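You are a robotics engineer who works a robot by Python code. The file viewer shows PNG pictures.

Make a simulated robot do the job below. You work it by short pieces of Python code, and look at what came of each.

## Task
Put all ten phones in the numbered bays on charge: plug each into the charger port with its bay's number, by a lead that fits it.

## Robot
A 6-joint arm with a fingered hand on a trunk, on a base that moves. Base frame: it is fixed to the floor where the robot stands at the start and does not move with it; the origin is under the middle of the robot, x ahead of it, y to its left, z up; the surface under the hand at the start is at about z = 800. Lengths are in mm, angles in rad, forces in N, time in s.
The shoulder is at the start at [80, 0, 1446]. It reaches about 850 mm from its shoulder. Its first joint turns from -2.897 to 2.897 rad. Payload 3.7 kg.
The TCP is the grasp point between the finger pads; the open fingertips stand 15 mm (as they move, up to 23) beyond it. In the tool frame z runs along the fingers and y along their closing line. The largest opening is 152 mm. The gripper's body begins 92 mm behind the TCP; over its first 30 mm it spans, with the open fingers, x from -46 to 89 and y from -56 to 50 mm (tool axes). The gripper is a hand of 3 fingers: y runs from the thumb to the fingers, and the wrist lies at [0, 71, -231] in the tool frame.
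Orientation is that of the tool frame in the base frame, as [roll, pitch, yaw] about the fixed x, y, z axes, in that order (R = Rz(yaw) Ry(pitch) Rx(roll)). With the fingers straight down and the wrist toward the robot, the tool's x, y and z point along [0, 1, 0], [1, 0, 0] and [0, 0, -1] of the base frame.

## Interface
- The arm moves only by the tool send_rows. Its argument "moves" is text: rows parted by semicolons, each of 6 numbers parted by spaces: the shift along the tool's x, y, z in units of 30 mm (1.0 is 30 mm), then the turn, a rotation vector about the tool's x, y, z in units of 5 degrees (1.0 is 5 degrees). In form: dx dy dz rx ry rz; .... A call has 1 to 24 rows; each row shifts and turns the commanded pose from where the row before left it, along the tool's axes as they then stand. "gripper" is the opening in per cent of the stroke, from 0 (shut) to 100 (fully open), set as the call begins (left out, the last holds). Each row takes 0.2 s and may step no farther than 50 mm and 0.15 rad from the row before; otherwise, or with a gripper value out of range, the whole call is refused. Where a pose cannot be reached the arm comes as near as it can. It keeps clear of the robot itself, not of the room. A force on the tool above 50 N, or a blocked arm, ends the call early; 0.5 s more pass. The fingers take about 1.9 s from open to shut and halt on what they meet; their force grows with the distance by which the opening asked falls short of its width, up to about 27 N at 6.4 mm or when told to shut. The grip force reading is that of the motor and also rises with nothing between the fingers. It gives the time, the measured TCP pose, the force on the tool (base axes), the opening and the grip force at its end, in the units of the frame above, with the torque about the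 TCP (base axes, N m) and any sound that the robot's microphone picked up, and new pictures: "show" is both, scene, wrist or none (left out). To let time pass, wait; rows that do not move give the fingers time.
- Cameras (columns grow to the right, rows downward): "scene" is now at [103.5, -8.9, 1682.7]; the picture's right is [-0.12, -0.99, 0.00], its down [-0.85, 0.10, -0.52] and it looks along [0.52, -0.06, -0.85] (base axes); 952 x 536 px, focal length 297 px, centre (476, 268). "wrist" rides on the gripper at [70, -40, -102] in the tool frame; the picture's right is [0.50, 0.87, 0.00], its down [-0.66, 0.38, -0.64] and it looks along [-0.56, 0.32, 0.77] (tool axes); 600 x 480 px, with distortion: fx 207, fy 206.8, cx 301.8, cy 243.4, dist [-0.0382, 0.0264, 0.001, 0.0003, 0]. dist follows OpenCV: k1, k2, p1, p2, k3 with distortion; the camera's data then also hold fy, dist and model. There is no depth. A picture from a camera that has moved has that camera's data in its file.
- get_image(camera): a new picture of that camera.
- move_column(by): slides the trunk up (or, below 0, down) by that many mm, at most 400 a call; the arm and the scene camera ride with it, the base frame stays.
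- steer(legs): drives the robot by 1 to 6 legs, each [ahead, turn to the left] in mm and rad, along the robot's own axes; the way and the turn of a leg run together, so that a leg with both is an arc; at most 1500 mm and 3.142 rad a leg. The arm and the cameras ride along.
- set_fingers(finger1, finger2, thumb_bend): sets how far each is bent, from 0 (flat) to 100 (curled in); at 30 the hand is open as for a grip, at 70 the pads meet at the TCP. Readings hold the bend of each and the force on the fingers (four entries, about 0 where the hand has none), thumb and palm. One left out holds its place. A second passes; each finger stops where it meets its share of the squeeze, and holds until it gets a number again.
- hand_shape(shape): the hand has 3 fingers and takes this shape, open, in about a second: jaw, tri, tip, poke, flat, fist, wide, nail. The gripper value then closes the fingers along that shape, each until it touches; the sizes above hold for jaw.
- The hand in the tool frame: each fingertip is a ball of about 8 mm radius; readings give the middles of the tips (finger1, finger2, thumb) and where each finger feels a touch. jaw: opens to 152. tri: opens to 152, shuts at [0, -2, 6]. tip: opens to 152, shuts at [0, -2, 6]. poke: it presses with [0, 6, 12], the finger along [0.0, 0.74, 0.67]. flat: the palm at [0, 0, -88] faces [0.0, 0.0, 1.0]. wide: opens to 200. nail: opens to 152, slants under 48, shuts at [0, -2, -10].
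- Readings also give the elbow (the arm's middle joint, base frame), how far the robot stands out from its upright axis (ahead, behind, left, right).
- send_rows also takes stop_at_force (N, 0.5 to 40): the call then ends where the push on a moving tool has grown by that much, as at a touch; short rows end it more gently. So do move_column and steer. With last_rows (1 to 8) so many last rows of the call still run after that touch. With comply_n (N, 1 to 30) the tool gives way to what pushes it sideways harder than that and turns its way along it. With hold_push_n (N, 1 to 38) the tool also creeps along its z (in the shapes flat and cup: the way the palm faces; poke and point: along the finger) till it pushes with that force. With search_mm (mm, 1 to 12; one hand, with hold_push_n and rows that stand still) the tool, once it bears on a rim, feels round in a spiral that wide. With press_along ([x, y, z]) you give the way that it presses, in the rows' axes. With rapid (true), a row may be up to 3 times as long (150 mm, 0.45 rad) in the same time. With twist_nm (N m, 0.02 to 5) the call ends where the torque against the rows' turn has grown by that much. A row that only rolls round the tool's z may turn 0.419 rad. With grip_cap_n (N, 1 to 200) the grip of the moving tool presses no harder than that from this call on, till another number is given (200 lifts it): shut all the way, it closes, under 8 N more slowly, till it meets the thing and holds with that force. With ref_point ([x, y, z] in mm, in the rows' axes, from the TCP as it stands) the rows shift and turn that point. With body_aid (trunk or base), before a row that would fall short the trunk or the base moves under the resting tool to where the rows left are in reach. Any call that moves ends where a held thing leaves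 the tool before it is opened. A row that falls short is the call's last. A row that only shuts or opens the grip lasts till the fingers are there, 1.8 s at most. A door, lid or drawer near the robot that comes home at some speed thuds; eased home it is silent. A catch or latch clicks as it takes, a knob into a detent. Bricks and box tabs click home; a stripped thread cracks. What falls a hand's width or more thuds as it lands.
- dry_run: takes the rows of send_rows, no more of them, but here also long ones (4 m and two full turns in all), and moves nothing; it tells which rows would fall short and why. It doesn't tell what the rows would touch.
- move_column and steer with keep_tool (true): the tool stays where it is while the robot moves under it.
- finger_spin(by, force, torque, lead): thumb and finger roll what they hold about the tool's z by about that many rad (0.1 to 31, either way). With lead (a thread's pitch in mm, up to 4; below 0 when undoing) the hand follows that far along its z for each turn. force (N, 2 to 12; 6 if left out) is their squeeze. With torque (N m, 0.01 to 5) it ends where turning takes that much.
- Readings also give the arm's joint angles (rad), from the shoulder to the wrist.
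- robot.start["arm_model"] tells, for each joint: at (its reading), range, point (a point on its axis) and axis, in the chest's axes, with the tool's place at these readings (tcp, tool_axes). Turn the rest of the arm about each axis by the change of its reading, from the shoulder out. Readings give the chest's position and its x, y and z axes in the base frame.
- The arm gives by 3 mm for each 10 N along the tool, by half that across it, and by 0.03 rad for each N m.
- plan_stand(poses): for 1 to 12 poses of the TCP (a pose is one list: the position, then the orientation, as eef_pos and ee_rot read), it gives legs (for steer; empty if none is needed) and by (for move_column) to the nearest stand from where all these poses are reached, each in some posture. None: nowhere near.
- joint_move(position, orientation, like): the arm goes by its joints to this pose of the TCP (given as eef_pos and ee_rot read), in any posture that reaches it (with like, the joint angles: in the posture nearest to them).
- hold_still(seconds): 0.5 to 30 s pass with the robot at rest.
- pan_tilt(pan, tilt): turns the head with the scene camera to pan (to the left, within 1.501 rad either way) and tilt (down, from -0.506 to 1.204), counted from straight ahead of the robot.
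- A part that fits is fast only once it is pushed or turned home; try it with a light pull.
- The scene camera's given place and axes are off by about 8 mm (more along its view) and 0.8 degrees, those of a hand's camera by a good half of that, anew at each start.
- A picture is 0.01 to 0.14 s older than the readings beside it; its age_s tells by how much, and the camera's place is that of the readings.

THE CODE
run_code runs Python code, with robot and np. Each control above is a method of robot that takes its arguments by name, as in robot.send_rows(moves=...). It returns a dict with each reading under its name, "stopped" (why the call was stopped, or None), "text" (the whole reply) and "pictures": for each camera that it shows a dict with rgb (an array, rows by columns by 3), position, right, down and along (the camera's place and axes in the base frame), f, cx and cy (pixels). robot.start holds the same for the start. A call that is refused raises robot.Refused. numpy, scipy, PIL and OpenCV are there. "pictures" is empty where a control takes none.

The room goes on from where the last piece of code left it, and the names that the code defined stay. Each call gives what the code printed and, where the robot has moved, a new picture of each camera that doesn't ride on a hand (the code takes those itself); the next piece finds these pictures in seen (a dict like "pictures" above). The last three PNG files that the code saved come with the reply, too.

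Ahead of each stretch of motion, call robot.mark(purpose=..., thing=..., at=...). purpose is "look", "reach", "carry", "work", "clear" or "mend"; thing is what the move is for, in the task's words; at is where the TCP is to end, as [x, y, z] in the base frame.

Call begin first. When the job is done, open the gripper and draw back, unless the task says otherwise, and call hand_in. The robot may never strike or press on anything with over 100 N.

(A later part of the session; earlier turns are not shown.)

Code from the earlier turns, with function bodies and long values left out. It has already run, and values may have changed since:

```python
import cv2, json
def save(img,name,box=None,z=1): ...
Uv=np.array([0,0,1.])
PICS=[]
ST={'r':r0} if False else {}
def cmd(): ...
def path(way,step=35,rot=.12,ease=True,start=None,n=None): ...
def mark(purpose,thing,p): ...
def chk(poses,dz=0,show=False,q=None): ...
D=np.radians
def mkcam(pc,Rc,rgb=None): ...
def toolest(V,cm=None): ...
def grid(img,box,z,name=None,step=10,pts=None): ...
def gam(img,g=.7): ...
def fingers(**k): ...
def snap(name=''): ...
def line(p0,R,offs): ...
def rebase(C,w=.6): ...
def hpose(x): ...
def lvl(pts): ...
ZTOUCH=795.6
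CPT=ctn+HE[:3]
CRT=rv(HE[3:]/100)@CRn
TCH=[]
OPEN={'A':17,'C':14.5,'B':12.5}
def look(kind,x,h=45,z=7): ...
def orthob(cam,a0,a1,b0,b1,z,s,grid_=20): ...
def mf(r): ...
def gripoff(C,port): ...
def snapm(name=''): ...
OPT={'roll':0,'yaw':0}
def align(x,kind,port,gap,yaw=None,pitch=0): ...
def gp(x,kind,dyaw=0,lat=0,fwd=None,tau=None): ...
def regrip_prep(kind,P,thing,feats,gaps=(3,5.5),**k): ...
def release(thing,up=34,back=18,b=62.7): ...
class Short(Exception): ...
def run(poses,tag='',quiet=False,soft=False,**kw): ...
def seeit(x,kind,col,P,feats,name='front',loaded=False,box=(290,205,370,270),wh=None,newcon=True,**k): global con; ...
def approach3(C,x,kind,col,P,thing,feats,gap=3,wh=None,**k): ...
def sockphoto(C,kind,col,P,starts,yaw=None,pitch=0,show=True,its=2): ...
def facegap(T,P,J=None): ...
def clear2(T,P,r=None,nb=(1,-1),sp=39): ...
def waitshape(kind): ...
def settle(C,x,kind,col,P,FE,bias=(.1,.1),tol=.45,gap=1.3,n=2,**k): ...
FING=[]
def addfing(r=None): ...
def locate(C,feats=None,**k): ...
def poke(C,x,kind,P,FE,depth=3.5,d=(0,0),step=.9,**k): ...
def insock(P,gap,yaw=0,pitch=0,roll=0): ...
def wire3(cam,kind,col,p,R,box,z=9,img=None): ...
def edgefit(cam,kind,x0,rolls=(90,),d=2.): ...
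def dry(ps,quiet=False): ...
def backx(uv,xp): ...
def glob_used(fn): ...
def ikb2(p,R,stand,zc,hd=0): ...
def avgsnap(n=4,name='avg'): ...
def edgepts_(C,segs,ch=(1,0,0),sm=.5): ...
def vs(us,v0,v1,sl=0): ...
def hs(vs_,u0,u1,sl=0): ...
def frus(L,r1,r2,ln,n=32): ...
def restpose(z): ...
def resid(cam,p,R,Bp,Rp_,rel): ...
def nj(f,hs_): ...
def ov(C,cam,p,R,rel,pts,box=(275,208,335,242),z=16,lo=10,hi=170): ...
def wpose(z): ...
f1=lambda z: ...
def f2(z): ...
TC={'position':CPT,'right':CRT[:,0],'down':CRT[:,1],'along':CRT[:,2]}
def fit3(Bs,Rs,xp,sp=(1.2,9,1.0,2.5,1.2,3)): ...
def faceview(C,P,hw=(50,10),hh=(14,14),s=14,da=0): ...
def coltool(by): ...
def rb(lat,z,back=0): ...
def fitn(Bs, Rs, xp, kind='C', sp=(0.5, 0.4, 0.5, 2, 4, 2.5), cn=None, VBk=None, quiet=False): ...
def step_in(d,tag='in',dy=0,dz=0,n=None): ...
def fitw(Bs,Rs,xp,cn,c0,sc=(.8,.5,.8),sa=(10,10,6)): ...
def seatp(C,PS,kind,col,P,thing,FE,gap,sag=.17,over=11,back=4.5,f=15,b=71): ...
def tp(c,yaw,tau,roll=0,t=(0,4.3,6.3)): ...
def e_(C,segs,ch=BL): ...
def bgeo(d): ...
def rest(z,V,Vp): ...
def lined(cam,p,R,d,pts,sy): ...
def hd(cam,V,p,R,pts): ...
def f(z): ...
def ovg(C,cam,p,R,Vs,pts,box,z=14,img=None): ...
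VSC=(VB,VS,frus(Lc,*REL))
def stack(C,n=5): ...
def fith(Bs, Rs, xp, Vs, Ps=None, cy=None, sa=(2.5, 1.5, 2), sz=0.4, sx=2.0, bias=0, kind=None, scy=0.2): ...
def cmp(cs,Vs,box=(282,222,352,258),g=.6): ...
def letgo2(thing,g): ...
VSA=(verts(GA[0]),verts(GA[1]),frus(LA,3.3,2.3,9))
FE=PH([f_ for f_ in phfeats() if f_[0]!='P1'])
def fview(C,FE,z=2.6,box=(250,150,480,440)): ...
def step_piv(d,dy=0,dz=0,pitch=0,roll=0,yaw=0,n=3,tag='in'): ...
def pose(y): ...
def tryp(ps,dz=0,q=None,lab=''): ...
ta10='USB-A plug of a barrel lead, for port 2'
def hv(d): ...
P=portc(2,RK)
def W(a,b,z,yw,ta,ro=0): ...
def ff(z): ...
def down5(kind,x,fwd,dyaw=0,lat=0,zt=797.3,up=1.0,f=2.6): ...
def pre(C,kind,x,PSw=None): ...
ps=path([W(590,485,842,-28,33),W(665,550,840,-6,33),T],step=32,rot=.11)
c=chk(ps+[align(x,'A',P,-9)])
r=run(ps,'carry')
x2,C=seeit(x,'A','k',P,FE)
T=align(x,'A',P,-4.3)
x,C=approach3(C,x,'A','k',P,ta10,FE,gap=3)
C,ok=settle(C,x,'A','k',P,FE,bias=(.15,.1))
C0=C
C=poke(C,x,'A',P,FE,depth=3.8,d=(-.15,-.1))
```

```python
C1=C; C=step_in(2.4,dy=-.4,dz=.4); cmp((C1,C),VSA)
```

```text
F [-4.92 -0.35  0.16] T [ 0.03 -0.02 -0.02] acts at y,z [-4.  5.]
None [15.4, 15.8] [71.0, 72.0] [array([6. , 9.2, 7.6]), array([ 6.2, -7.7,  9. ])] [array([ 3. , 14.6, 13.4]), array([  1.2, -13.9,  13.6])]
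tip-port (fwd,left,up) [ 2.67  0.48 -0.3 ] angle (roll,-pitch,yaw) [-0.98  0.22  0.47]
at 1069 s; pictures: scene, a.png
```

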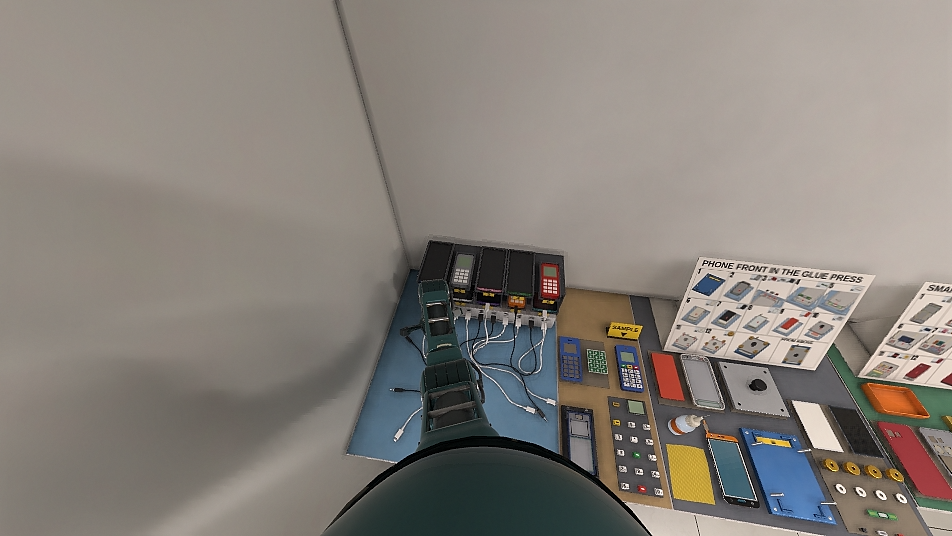

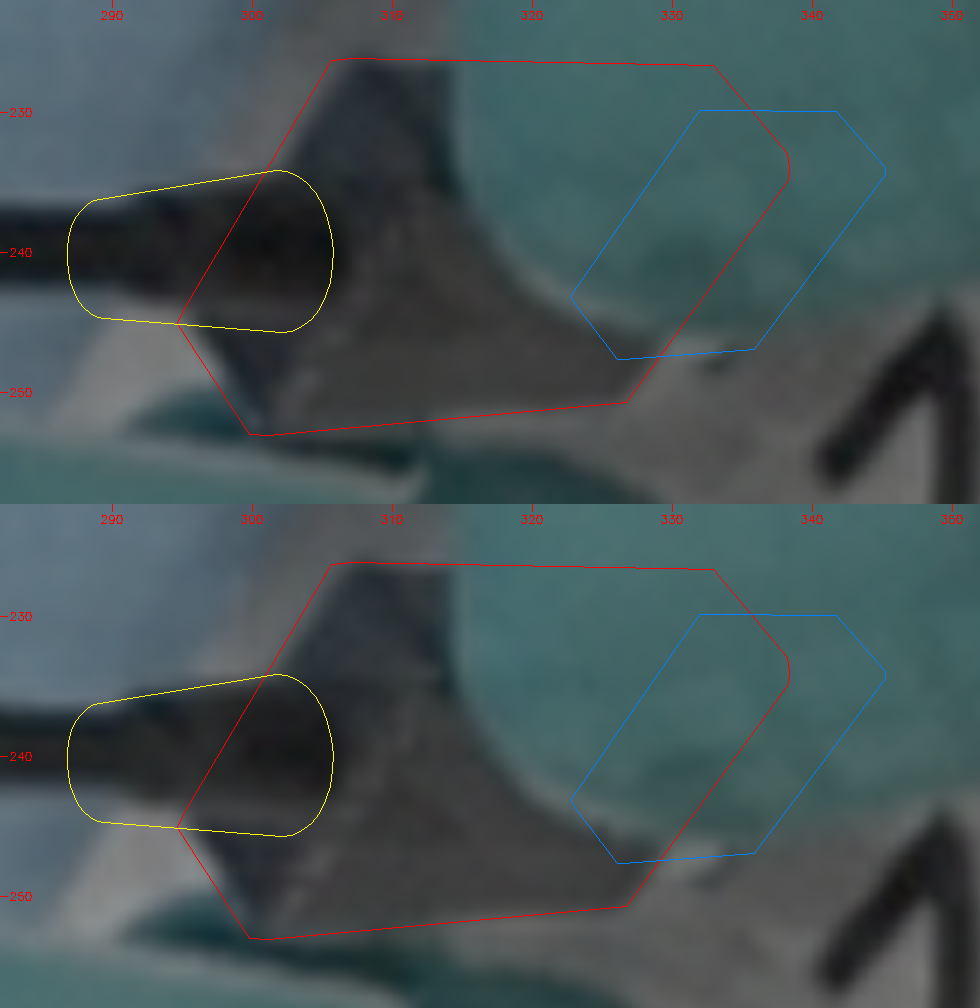

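```python
C1=C; C=step_in(2.2,dy=-.1,dz=.6); cmp((C1,C),VSA)
```

```text
F [-6.05  0.3  -0.32] T [ 0.01 -0.01 -0.02] acts at y,z [-3.  1.]
None [16.6, 16.3] [71.0, 72.0] [array([4.8, 8.9, 7.9]), array([ 5.4, -7.4,  8.1])] [array([ 3. , 14.6, 13.4]), array([  1.6, -14.2,  14.3])]
tip-port (fwd,left,up) [4.18 0.05 0.44] angle (roll,-pitch,yaw) [-1.    0.25  0.5 ]
at 1070 s; pictures: scene, a.png
```

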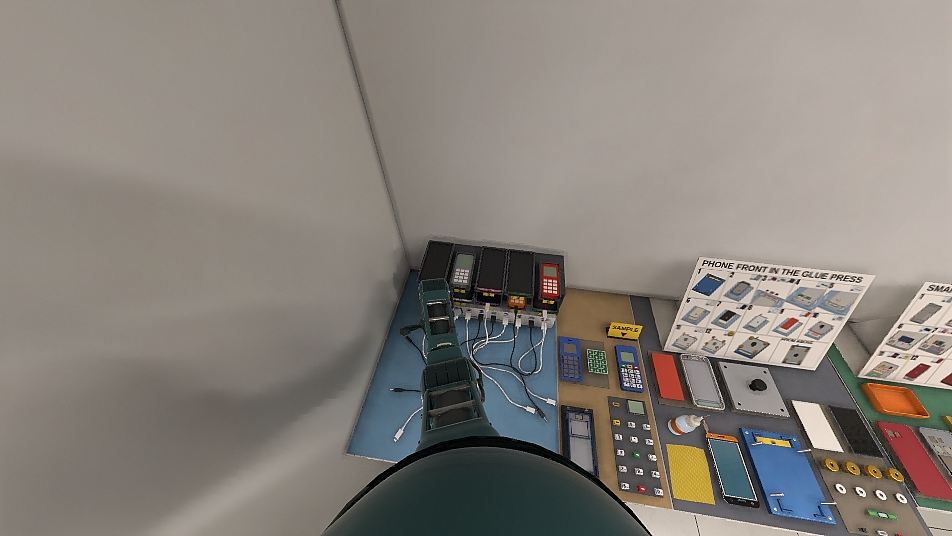

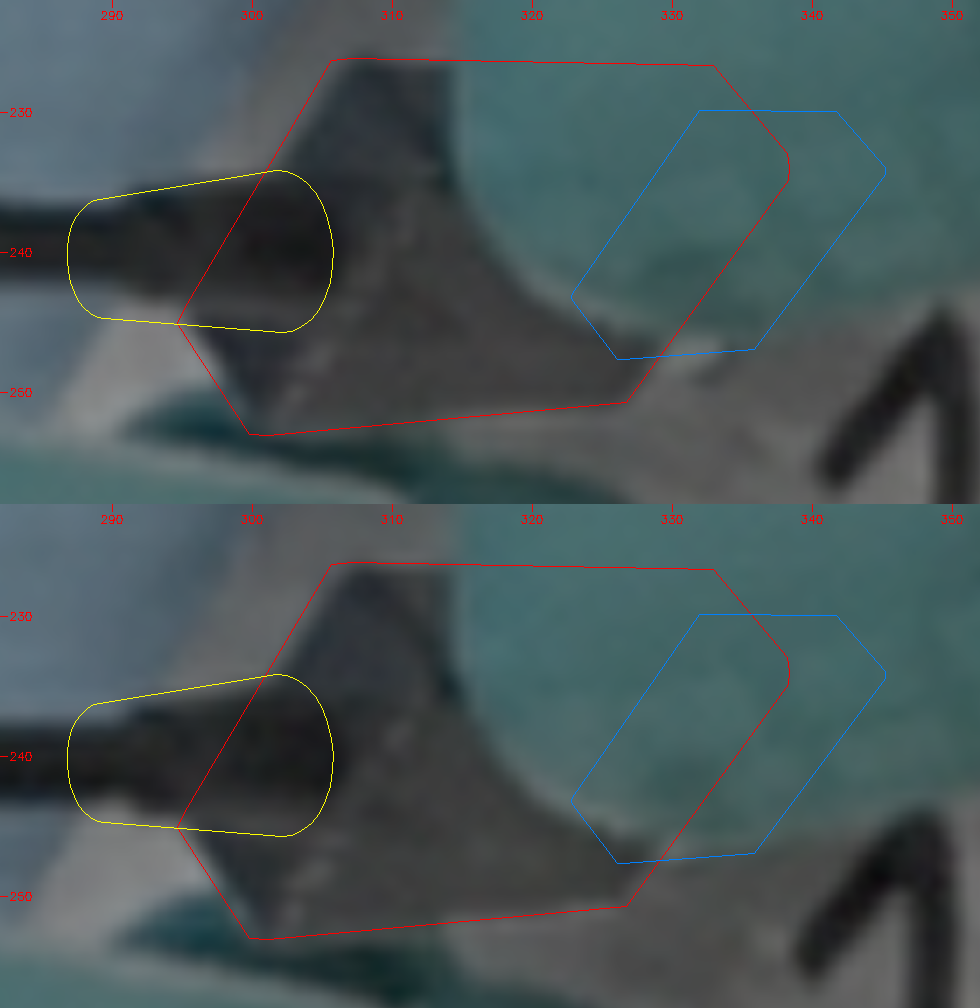

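```python
OPT['roll']=0
C,y,PS=regrip_prep('A',P,ta10,FE,gaps=(4,5.5))
try: y2,PS2=sockphoto(C,'A','k',P,[y,[5,0,0,0,0,0]],show=False)
except Exception as e: print(e)
save(np.vstack([wire3(C['cam'],'A','k',*PS,box=(272,185,352,235),z=10),wire3(C['cam'],'A','k',*PS2,box=(272,185,352,235),z=10)]),'b.png')
```

```text
let go t 1072.0 stop None p [713.7  565.14 857.2 ] err [-0.15  0.39  0.29] rerr [0.08 0.05 0.14] F [ 0.08 -0.06  0.5 ] ff [0.1, 0.1, 0.0, 0.0, 0.0, 0.0] zc 1430.0
fingers None [66.0, 65.0, 100.0] [(19.5, 2.9), (19.8, 2.9), (-29.0, -39.1)] [0.1, 0.0, 0.0, 0.0, 0.0, 0.0]
[62.0, 63.0, 99.0] [(23.5, 6.6), (22.8, 6.1), (-30.7, -39.6)]
locate2 [ 0.01  0.11 -0.26  0.04  0.04  0.03] sd [0.08 0.05 0.06] med 0.29 [('L1', 18), ('S1', 12), ('L2', 19), ('L6', 10), ('L7', 6), ('S7', 20), ('L8', 25), ('L9', 16), ('L10', 16), ('D5', 35), ('D6', 24), ('D7', 12), ('D8', 15), ('D9', 12), ('D10', 6), ('D1', 30), ('D2', 24)]
[(np.float64(99.4), [5.2, -2.1, -0.8, -0.1, -0.1, -2.3]), (np.float64(99.4), [5.2, -2.2, -0.8, -0.1, -0.1, -2.3]), (np.float64(99.1), [5.2, -2.2, -0.8, -0.1, -0.1, -2.3])]
photo: gap,yaw,pitch,dy,dz,roll [(4.1, [5.4, -0.4, 0.2, 0.1, -0.1, -1.2]), (4.2, [5.2, -0.1, 0.4, 0.1, -0.2, -1.5])]
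at 1074 s; pictures: scene, a.png, b.png
```

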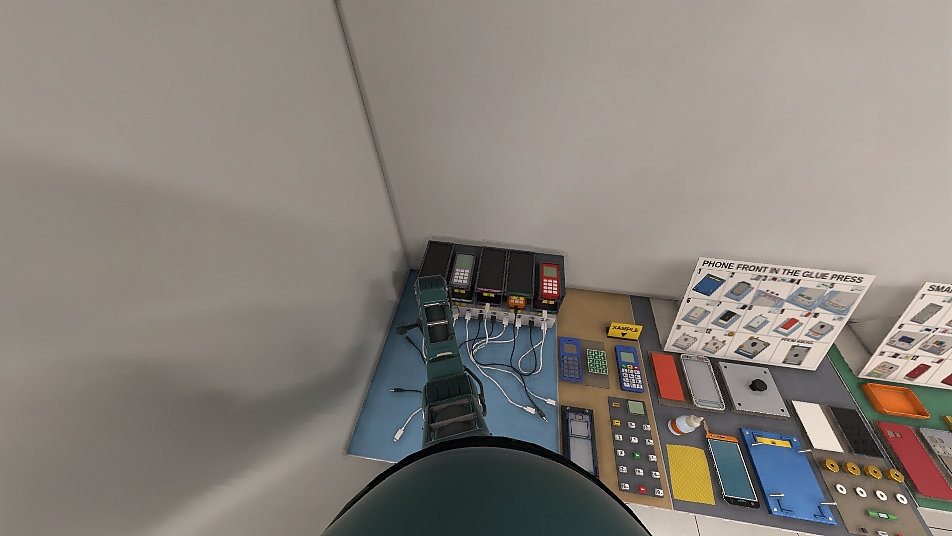

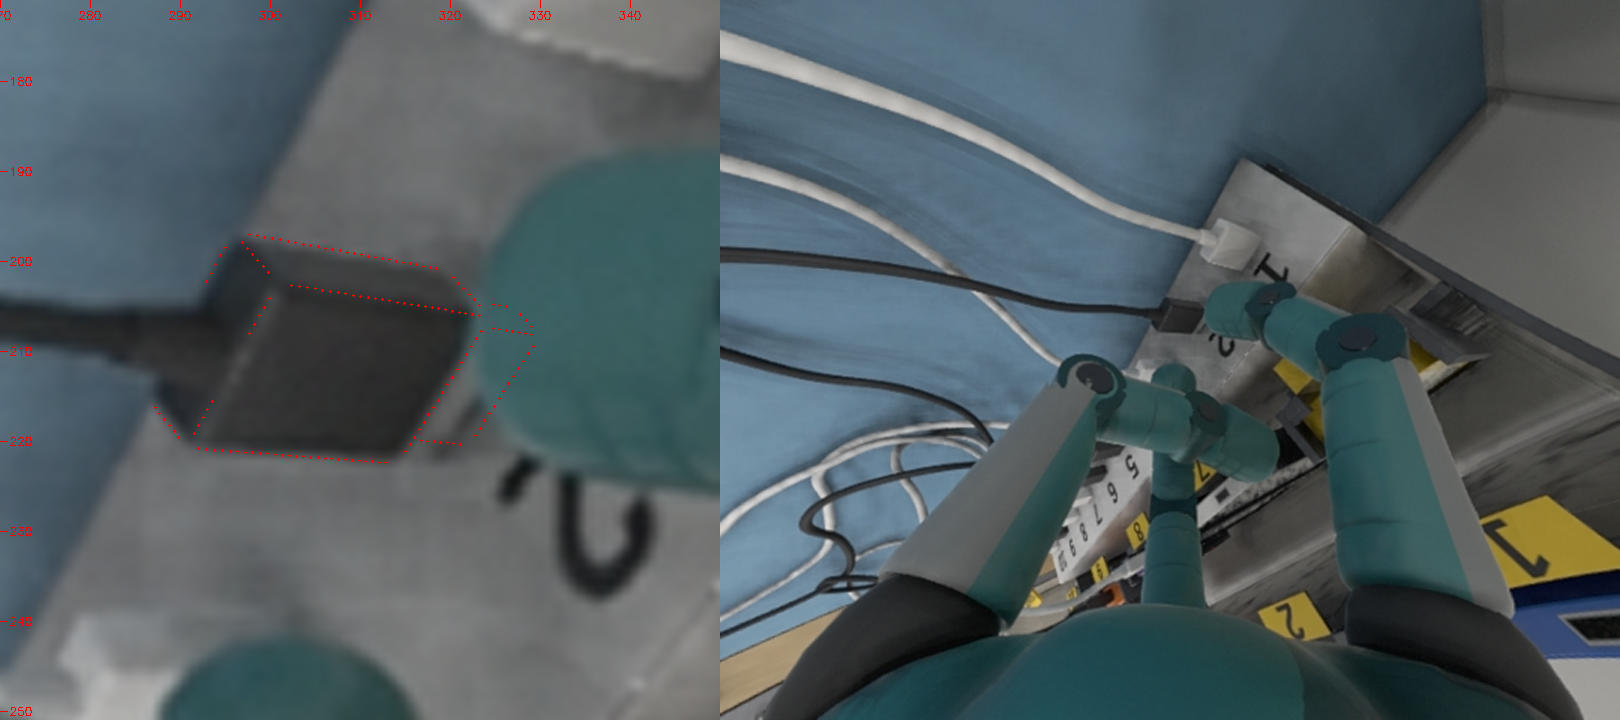

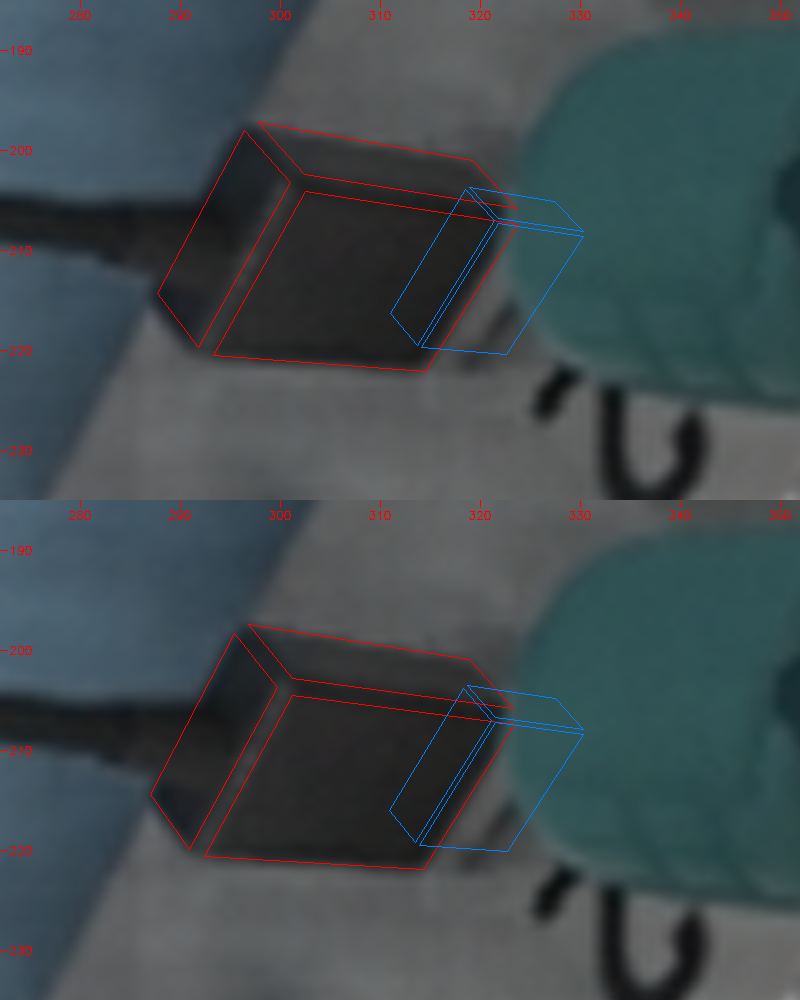

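```python
C,o,ok=seatp(C,PS2,'A','k',P,ta10,FE,5.3,over=14,f=19,back=6,b=71); print(ok)
C=snapm('pulled'); locate(C,FE,quiet=True); print(gripoff(C,P))
save(wire3(C['cam'],'A','k',*insock(P,0.3),box=(270,200,350,260),z=10),'b.png')
```

```text
to pads t 1075.1 stop None p [716.8  563.75 838.1 ] err [ 0.7  -0.83  0.24] rerr [ 0.17 -0.12  0.1 ] F [-0.74  0.19  1.  ] ff [0.4, 0.0, 0.0, 0.1, 0.0, 0.1] zc 1430.0
locate2 [-0.19 -0.21 -0.13  0.05  0.    0.07] sd [0.12 0.1  0.07] med 0.26 [('L1', 5), ('L6', 6), ('L7', 24), ('S7', 20), ('L8', 24), ('L9', 22), ('L10', 11), ('P2', 7), ('D5', 41), ('D6', 27), ('D7', 12), ('D8', 17), ('D9', 11), ('D10', 8), ('D2', 44)]
landing [ 0.21 -0.54  0.2 ] [0.4, 0.0]
fingers None [65.0, 64.0, 100.0] [(15.5, 8.5), (15.5, 9.5), (-30.7, -39.6)] [7.6, 7.9, 0.0, 0.0, 0.0, 0.1]
[array([11.8,  7.5, -3.3]), array([11.3, -8.3, -3.8])] [-0.5  -0.19  0.5 ]
locate2 [ 0.17 -0.45 -0.22  0.04  0.04  0.  ] sd [0.12 0.07 0.07] med 0.27 [('L7', 24), ('S7', 20), ('L8', 22), ('L9', 22), ('L10', 11), ('D5', 41), ('D6', 27), ('D7', 12), ('D8', 18), ('D9', 11), ('D10', 10), ('D1', 34), ('D2', 39)]
grip [-21.52  -1.19  -1.47]
{'heard': 'snap'}
push t 1077.9 stop None p [725.58 564.81 840.1 ] err [-10.1    0.16  -2.04] rerr [-0.26  0.81  0.02] F [-15.41  -1.62   0.8 ] ff [13.1, 14.7, 0.0, 0.0, 0.0, 0.0] zc 1427.9
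heard snap [-15.41  -1.62   0.8 ] [array([11.2,  7.8, -3.7]), array([11.3, -7.5, -4.1])]
grip now [-13.66  -0.19   0.07] moved [7.86 1.01 1.54]
pull t 1078.9 stop None p [721.17 564.17 839.6 ] err [ 3.06  0.16 -0.63] rerr [ 0.02 -0.51 -0.1 ] F [ 5.14 -1.69 -0.3 ] ff [6.0, 7.0, 0.1, 0.0, 0.0, 0.0] zc 1428.8
pull force [ 4.72 -0.78 -0.11] None
True
[-16.21  -0.23  -0.36]
at 1079 s; pictures: scene, a.png, b.png
```

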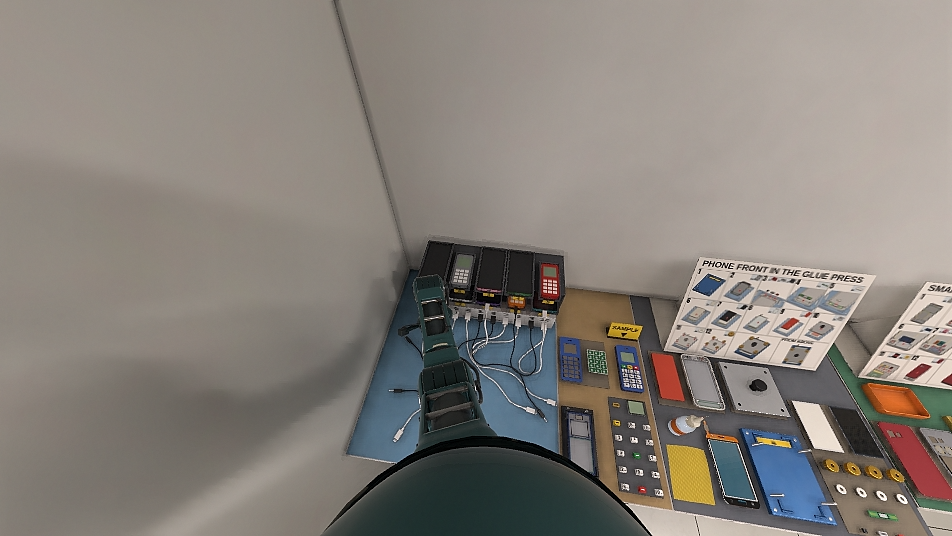

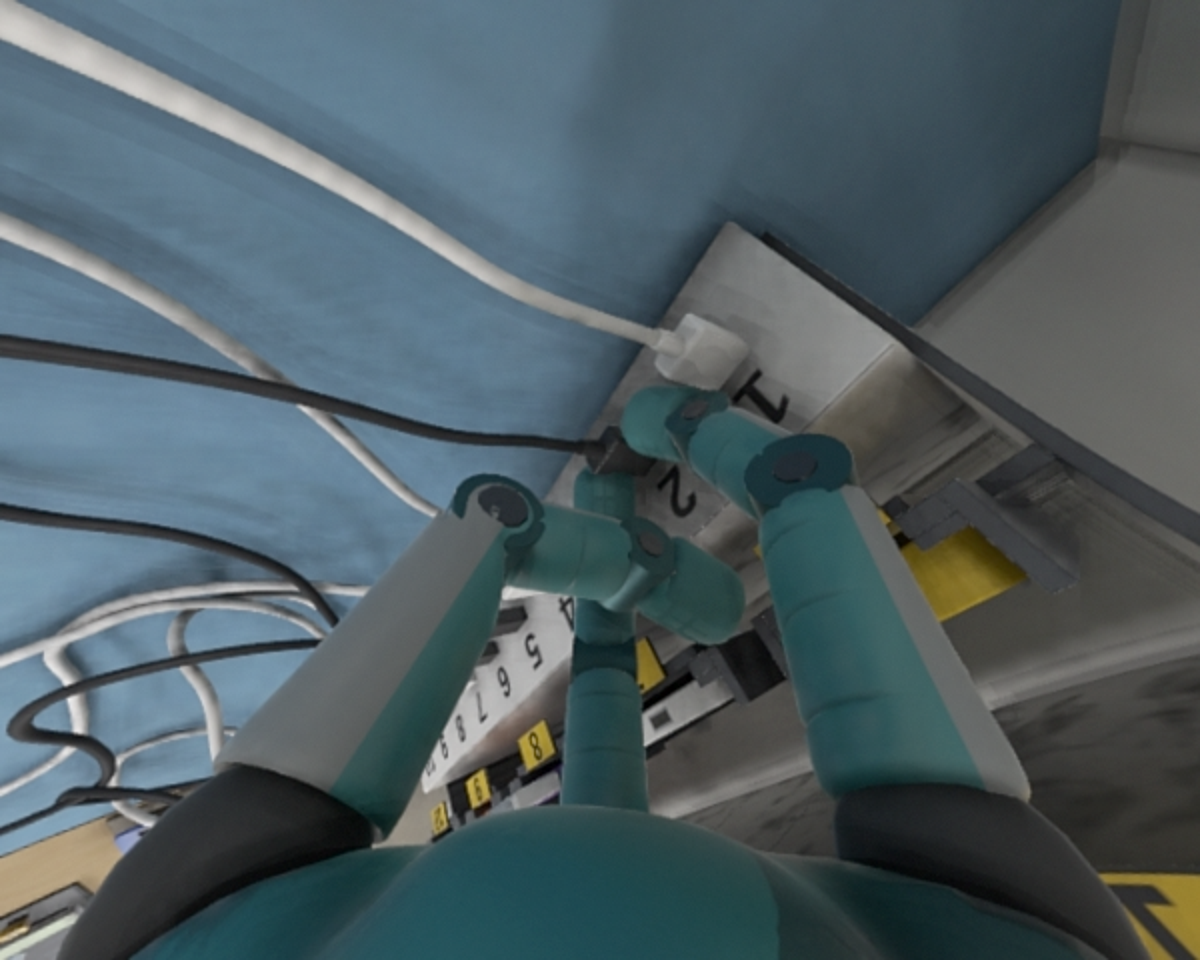

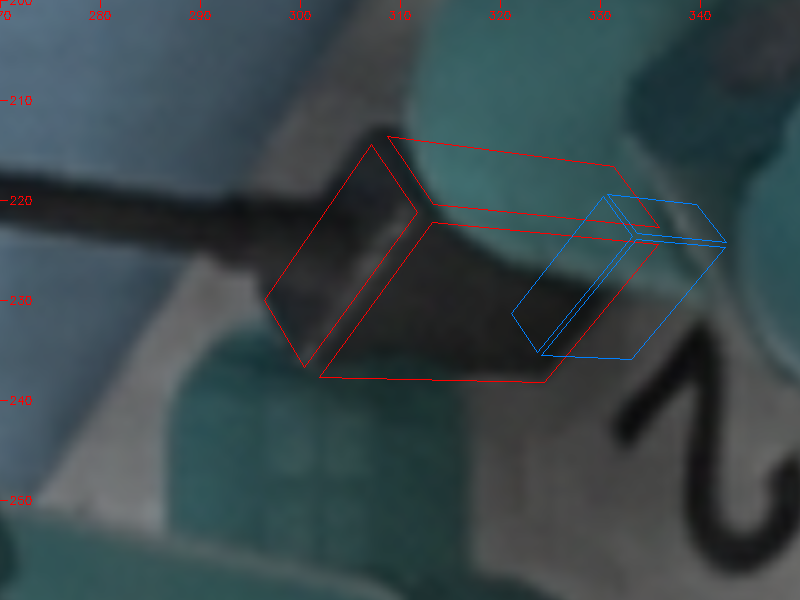

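```python
print([(i,c['name']) for i,c in enumerate(PICS)][-24:])
def camT(c):
    T=c.get('T') or toolest(c); return mkcam(T[0]+T[1]@CPT,T[1]@CRT,c['rgb'])
i_=[i for i,c in enumerate(PICS) if c['name']=='low'][-1]
save(grid(gam(PICS[i_]['rgb'],.8),(330,150,520,320),6),'a.png')
j_=[i for i,c in enumerate(PICS) if c['name']=='lift'][-1]
save(grid(gam(PICS[j_]['rgb'],.8),(330,60,560,250),5),'b.png')
```

```text
[(463, 'avg'), (464, 'avg'), (465, 'avg'), (466, 'low'), (467, 'touch'), (468, 'hover'), (469, 'hover'), (470, 'down'), (471, 'lift'), (472, 'hover'), (473, 'hover'), (474, 'down'), (475, 'lift'), (476, 'front'), (477, 'near'), (478, 'trim'), (479, 'in'), (480, 'in'), (481, 'in'), (482, 'hang'), (483, 'pads'), (484, 'pads'), (485, 'pads'), (486, 'pulled')]
at 1079 s; pictures: a.png, b.png
```

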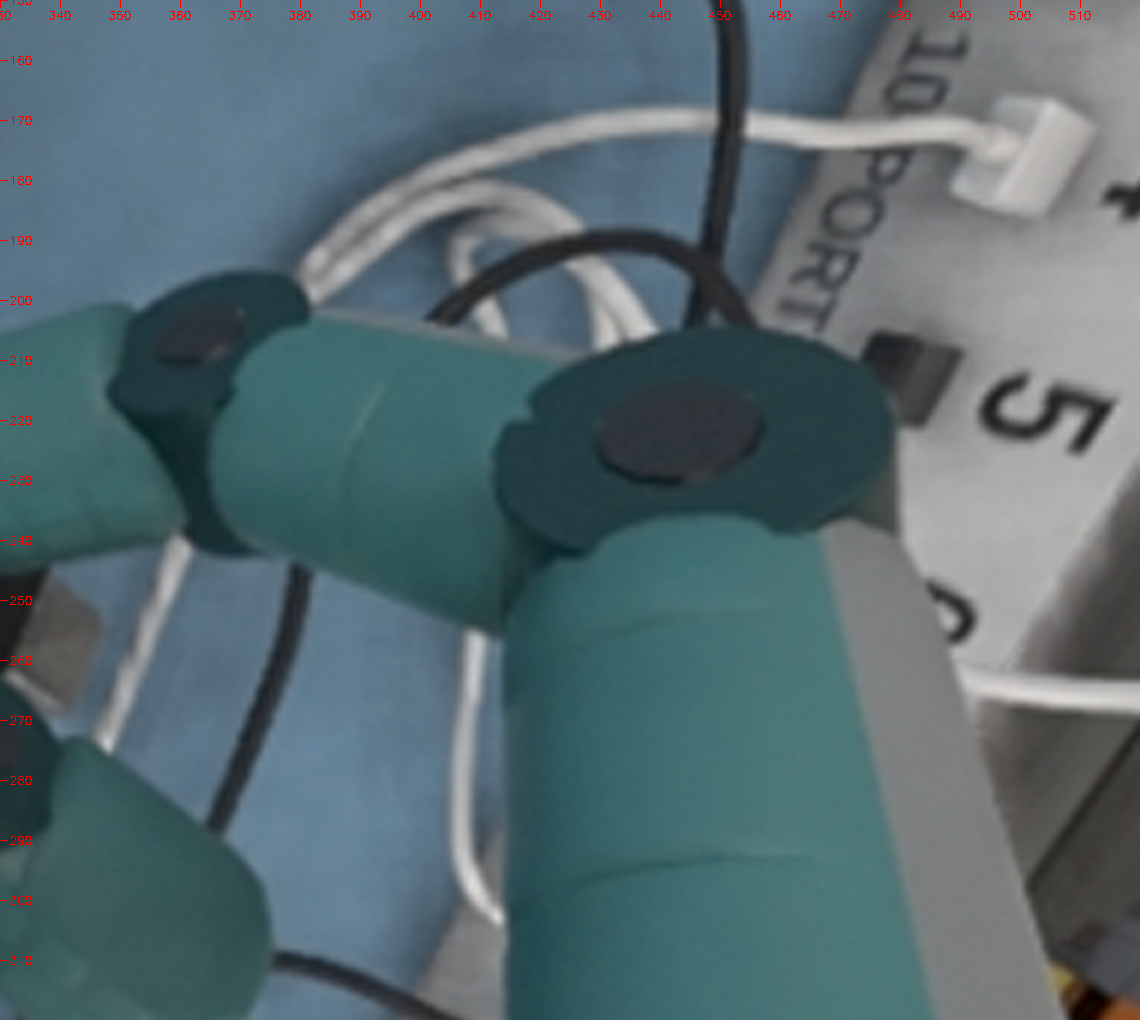

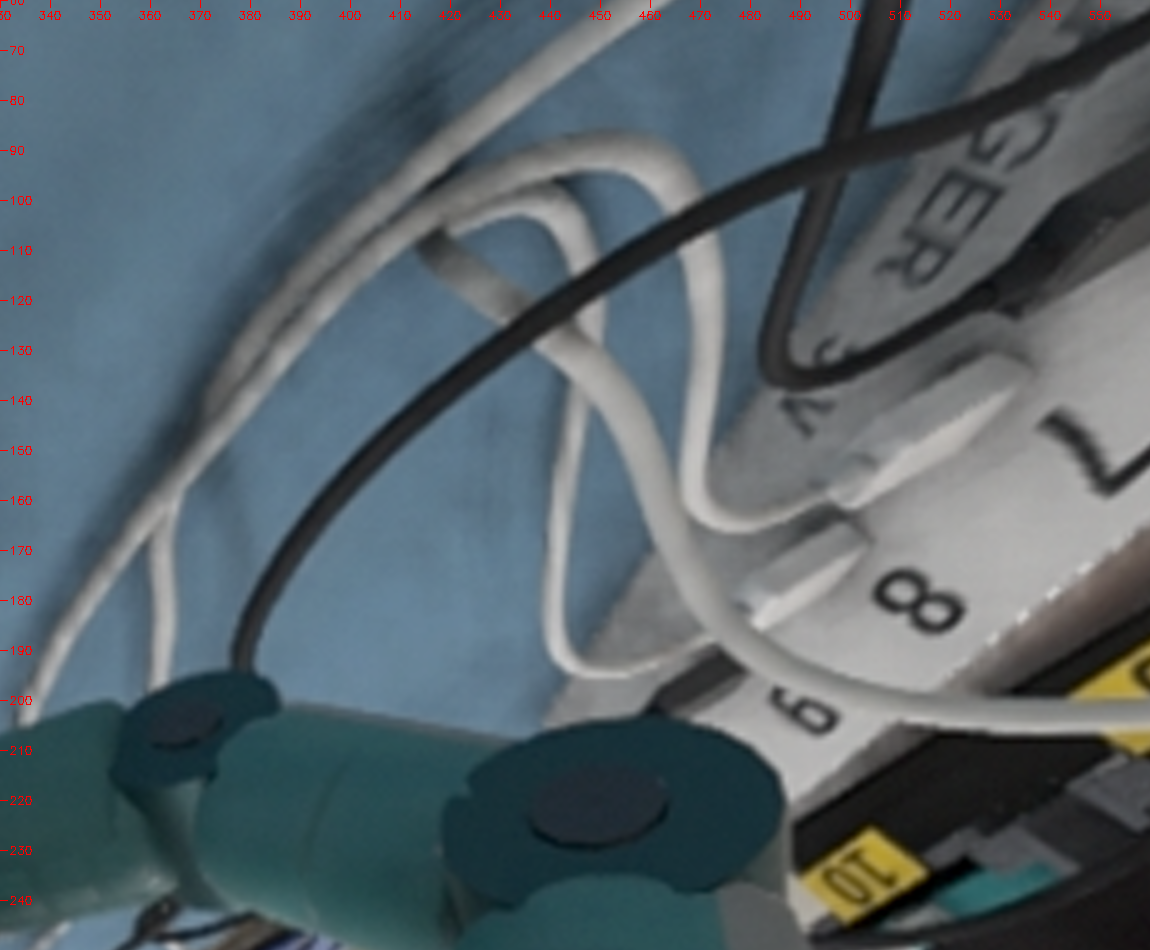

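```python
tc5='USB-C plug of the lead from port 7, for phone 7'
xC=np.array([497,277,D(-100)]); G=gp(xC,'C',fwd=18.7)
pre_=release(ta10)
run(path(pre_,step=14,ease=False),'clear',quiet=True)
Cd=snap('port2 done')
ps=path([W(630,545,880,-8,34),W(545,440,872,-45,34),W(505,325,850,-92,34),(G[0]+[0,0,32],G[1])],step=42,rot=.135); c=chk(ps+[G]); print(len(ps),c[:2]); assert c[0]>.02 and c[1]<2e-3 and dry(ps)
mark('reach',tc5,G[0]); r=run(ps,'hover',gripper=OPEN['C']); waitshape('C'); fingers(thumb_bend=100)
C=snap('hover'); rebase(C,.8); xC=look('C',xC); cam=PICS[-1]['cam']
save(gam(orthob(cam,440,580,200,360,805,5.5),.8),'b.png')
```

```text
fingers None [63.0, 63.0, 100.0] [(20.9, 7.1), (21.4, 8.4), (-30.7, -39.6)] [0.0, 0.1, 0.1, 0.0, 0.0, 0.0]
16 (np.float64(0.16), np.float64(0.0))
dry: ok
hover t 1084.9 stop None p [501.38 294.85 828.6 ] err [ 1.14 -0.57  1.  ] rerr [-0.32 -0.12  0.08] F [ 0.32  0.26 -0.3 ] ff [0.0, 0.0, 0.0, 0.0, 0.0, 0.0] zc 1429.1
fingers None [70.0, 70.0, 95.0] [(19.0, -10.1), (18.7, -10.4), (-25.0, -36.3)] [0.0, 0.1, 0.0, 0.1, 0.0, 0.1]
plug [496.31 275.39] -102.0 shift [-0.69 -1.61] 0.53 115 116
at 1086 s; pictures: scene, a.png, b.png
```

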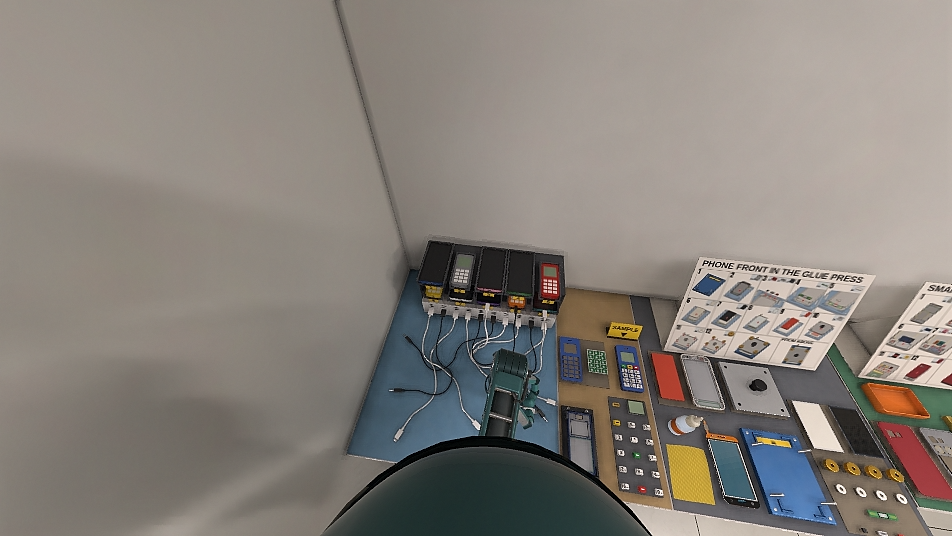

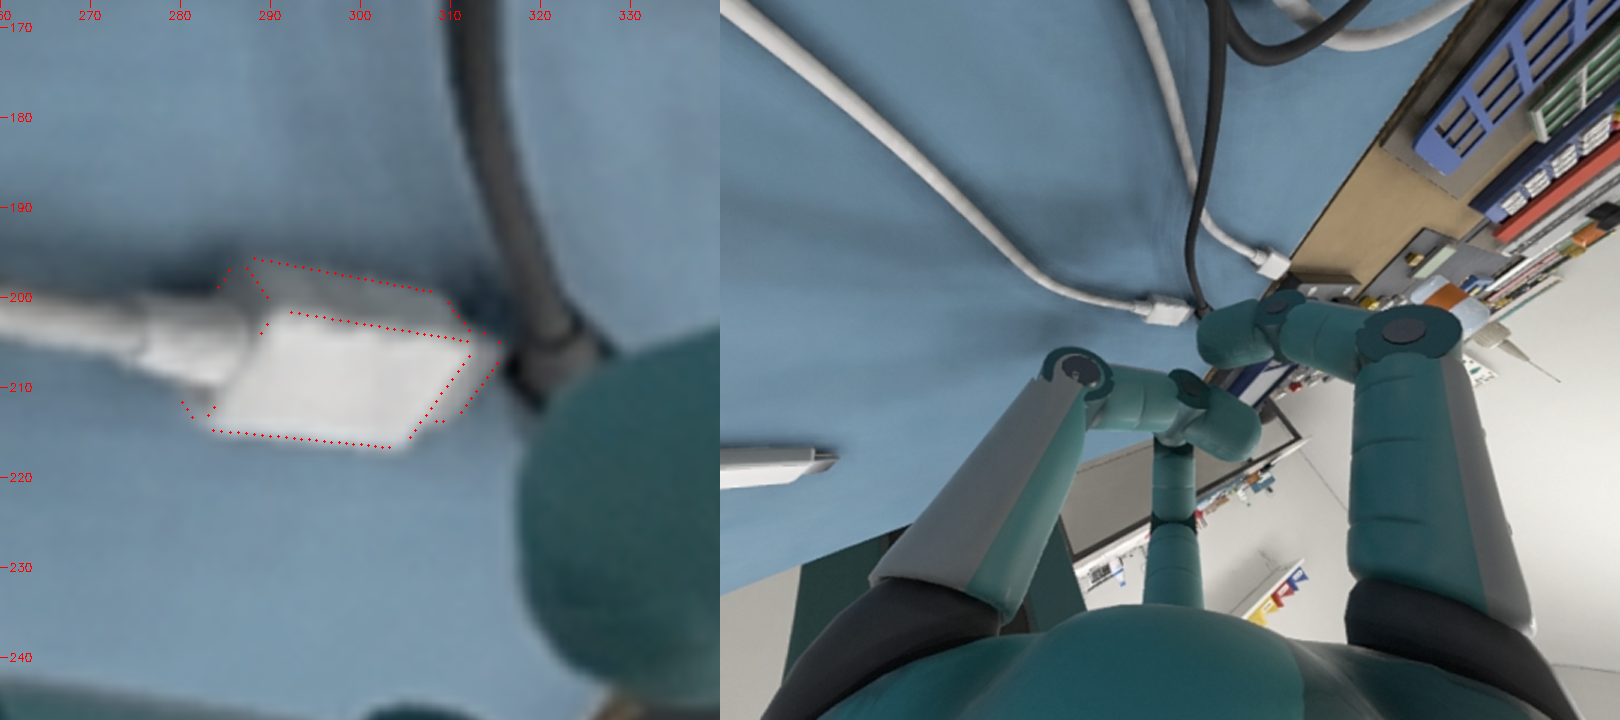

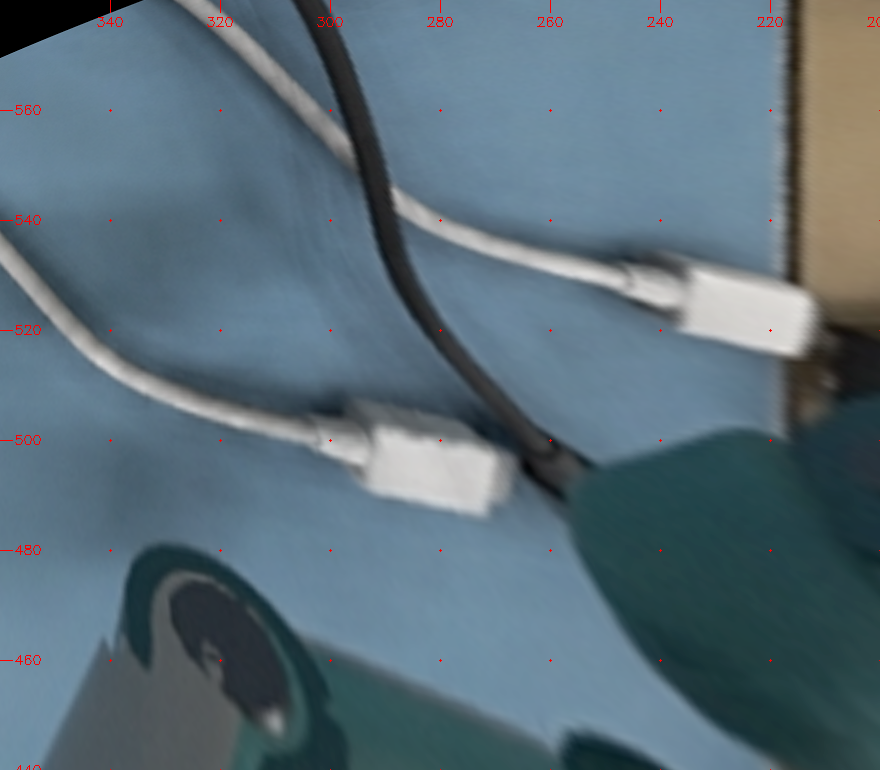

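```python
def down5(kind,x,fwd,dyaw=0,lat=0,zt=797.3,up=1.0,f=2.6,ahead=0):
    G=gp(x,kind,dyaw,lat,fwd); g=G[0]+Uv*(zt-ZTOUCH); R=G[1]; fv=np.array([np.cos(x[2]),np.sin(x[2]),0])*ahead
    ps=path([(g+fv+[0,0,11],R)],step=12,ease=False)+[(g+fv+[0,0,6],R)]
    if ahead: ps+=[(g+fv+[0,0,1.8],R),(g+fv*.9+[0,0,1.2],R),(g+fv*.4+[0,0,1.2],R),(g+[0,0,1.2],R)]
    else: ps+=[(g+[0,0,1.8],R)]
    run(ps,'near',quiet=True)
    r=run(line(g,R,[(0,0,d) for d in (.6,-.2,-1.2,-2.2,-3.2,-4.2,-5.2,-5.2+up)]),'touch',stop_at_force=f,last_rows=1)
    C=snapm('down'); C['T']=toolest(C); p,R=C['T']; print('z',round(p[2],1),r['finger forces'][:2],lvl([q for q in (r.get('touch') or [])[:2] if q is not None]),lvl(r['fingertips'][:2]))
    save(cv2.resize(gam(C['rgb'],.8)[140:330,200:440],None,fx=4,fy=4,interpolation=cv2.INTER_CUBIC),'b.png')
    return C
y,PSx=edgefit(cam,'C',xC,rolls=(0,))
Cpre=down5('C',xC,19,zt=797.8,ahead=-9,up=1.1); xpre=pre(Cpre,'C',xC)
```

```text
[(np.float64(92.5), [496.4, 275.5, -101.9, -0.1, -0.9]), (np.float64(92.5), [496.4, 275.5, -101.9, -0.1, -0.8]), (np.float64(92.5), [496.4, 275.5, -101.9, -0.1, -0.9])]
{'a touch in row 5; it went on from row 8': ''}
touch t 1089.9 stop None p [500.59 292.68 796.6 ] err [ 0.34 -1.29  2.9 ] rerr [0.13 0.09 0.05] F [ 0.55 -0.43 -0.2 ] ff [0.0, 0.1, 0.0, 0.0, 0.0, 0.1] zc 1429.1
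z 797.3 [0.0, 0.1] [] [array([ 3.2, 16.4, 13.5]), array([  3.3, -17.2,  13.3])]
xpre [19.17 -0.15  7.59 -0.01 -3.89  0.11]
at 1090 s; pictures: scene, b.png, a.png
```

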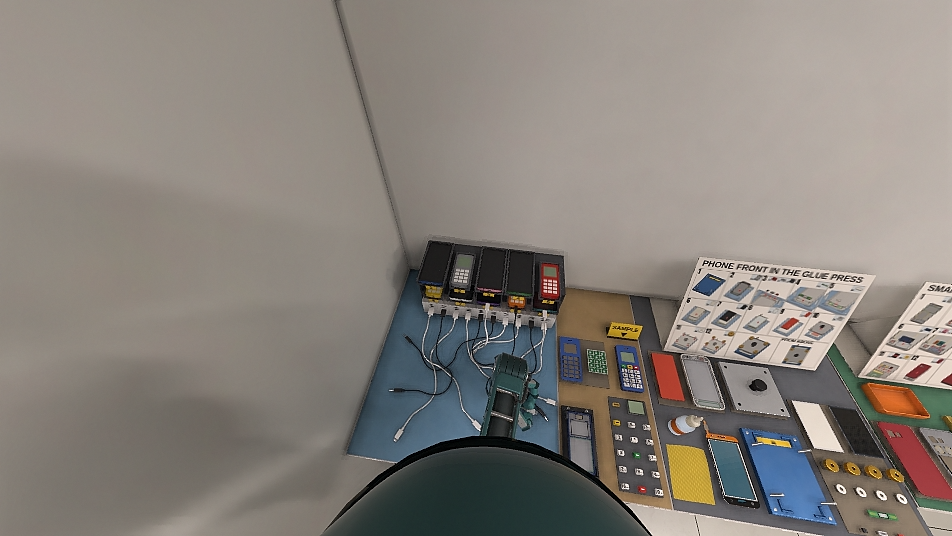

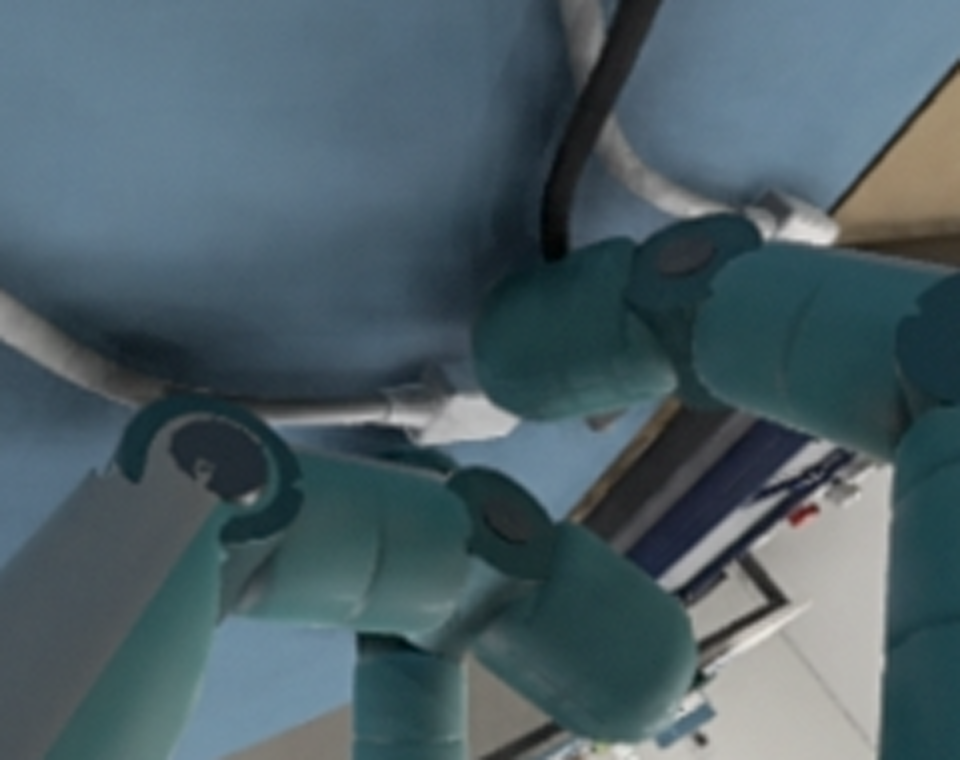

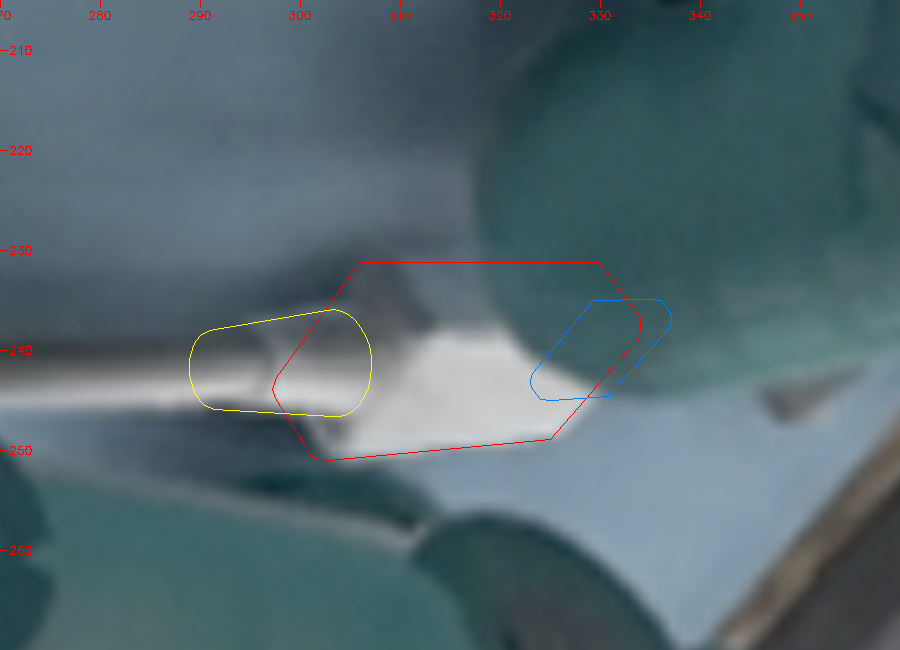

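```python
def grab4(thing,h=32,d=(0,0)):
    r=fingers(finger1=100,finger2=100); TCH.clear(); FING.clear(); print('closed',lvl(r['fingertips'][:2]),mf(r))
    if min(r['finger forces'][:2])<3: C=snap('closed'); save(gam(C['rgb'],.8),'a.png',z=2); raise Short('no grip')
    addfing(r); p,R=cmd(); mark('carry',thing,p+[d[0],d[1],h]); r=run(path([(p+[0,0,10],R),(p+[d[0],d[1],h],R)],step=11),'lift'); print(lvl(r['fingertips'][:2]),lvl(r.get('touch') or [])); addfing(r)
    return snap('lift')
kind='C'; col='w'
C=grab4(tc5,d=(0,6)); Cs=stack(C,4)
x=np.array(xpre); save(np.vstack([grid(gam(Cs['rgb'].astype(np.uint8),.9),(282,222,352,258),14),ovg(Cs,TC,*hpose(x),VSC,[],(282,222,352,258),img=gam(Cs['rgb'].astype(np.uint8),.9))]),'a.png'); save(gam(C['rgb'],.8),'b.png',z=1.5)
```

```text
fingers None [72.0, 72.0, 100.0] [(14.2, -11.6), (16.0, -9.9), (-28.3, -41.7)] [13.6, 13.8, 0.0, 0.0, 0.1, 0.0]
closed [array([-1. , 13. , 12.8]), array([  1.7, -14. ,  12.4])] [ 0.29 -0.01  0.87]
lift t 1092.3 stop None p [500.72 300.04 829.  ] err [0.47 0.06 3.3 ] rerr [0.13 0.09 0.05] F [-0.05  0.42  0.2 ] ff [12.5, 10.0, 0.0, 0.1, 0.1, 0.0] zc 1429.1
[array([-7.6,  3.6, 18.7]), array([  0.5, -10.4,  11.1])] [array([-2.3,  1.5, 17.2]), array([ 4.9, -3.6,  5.1])]
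noise 1.2481991506885473
at 1092 s; pictures: scene, a.png, b.png
```

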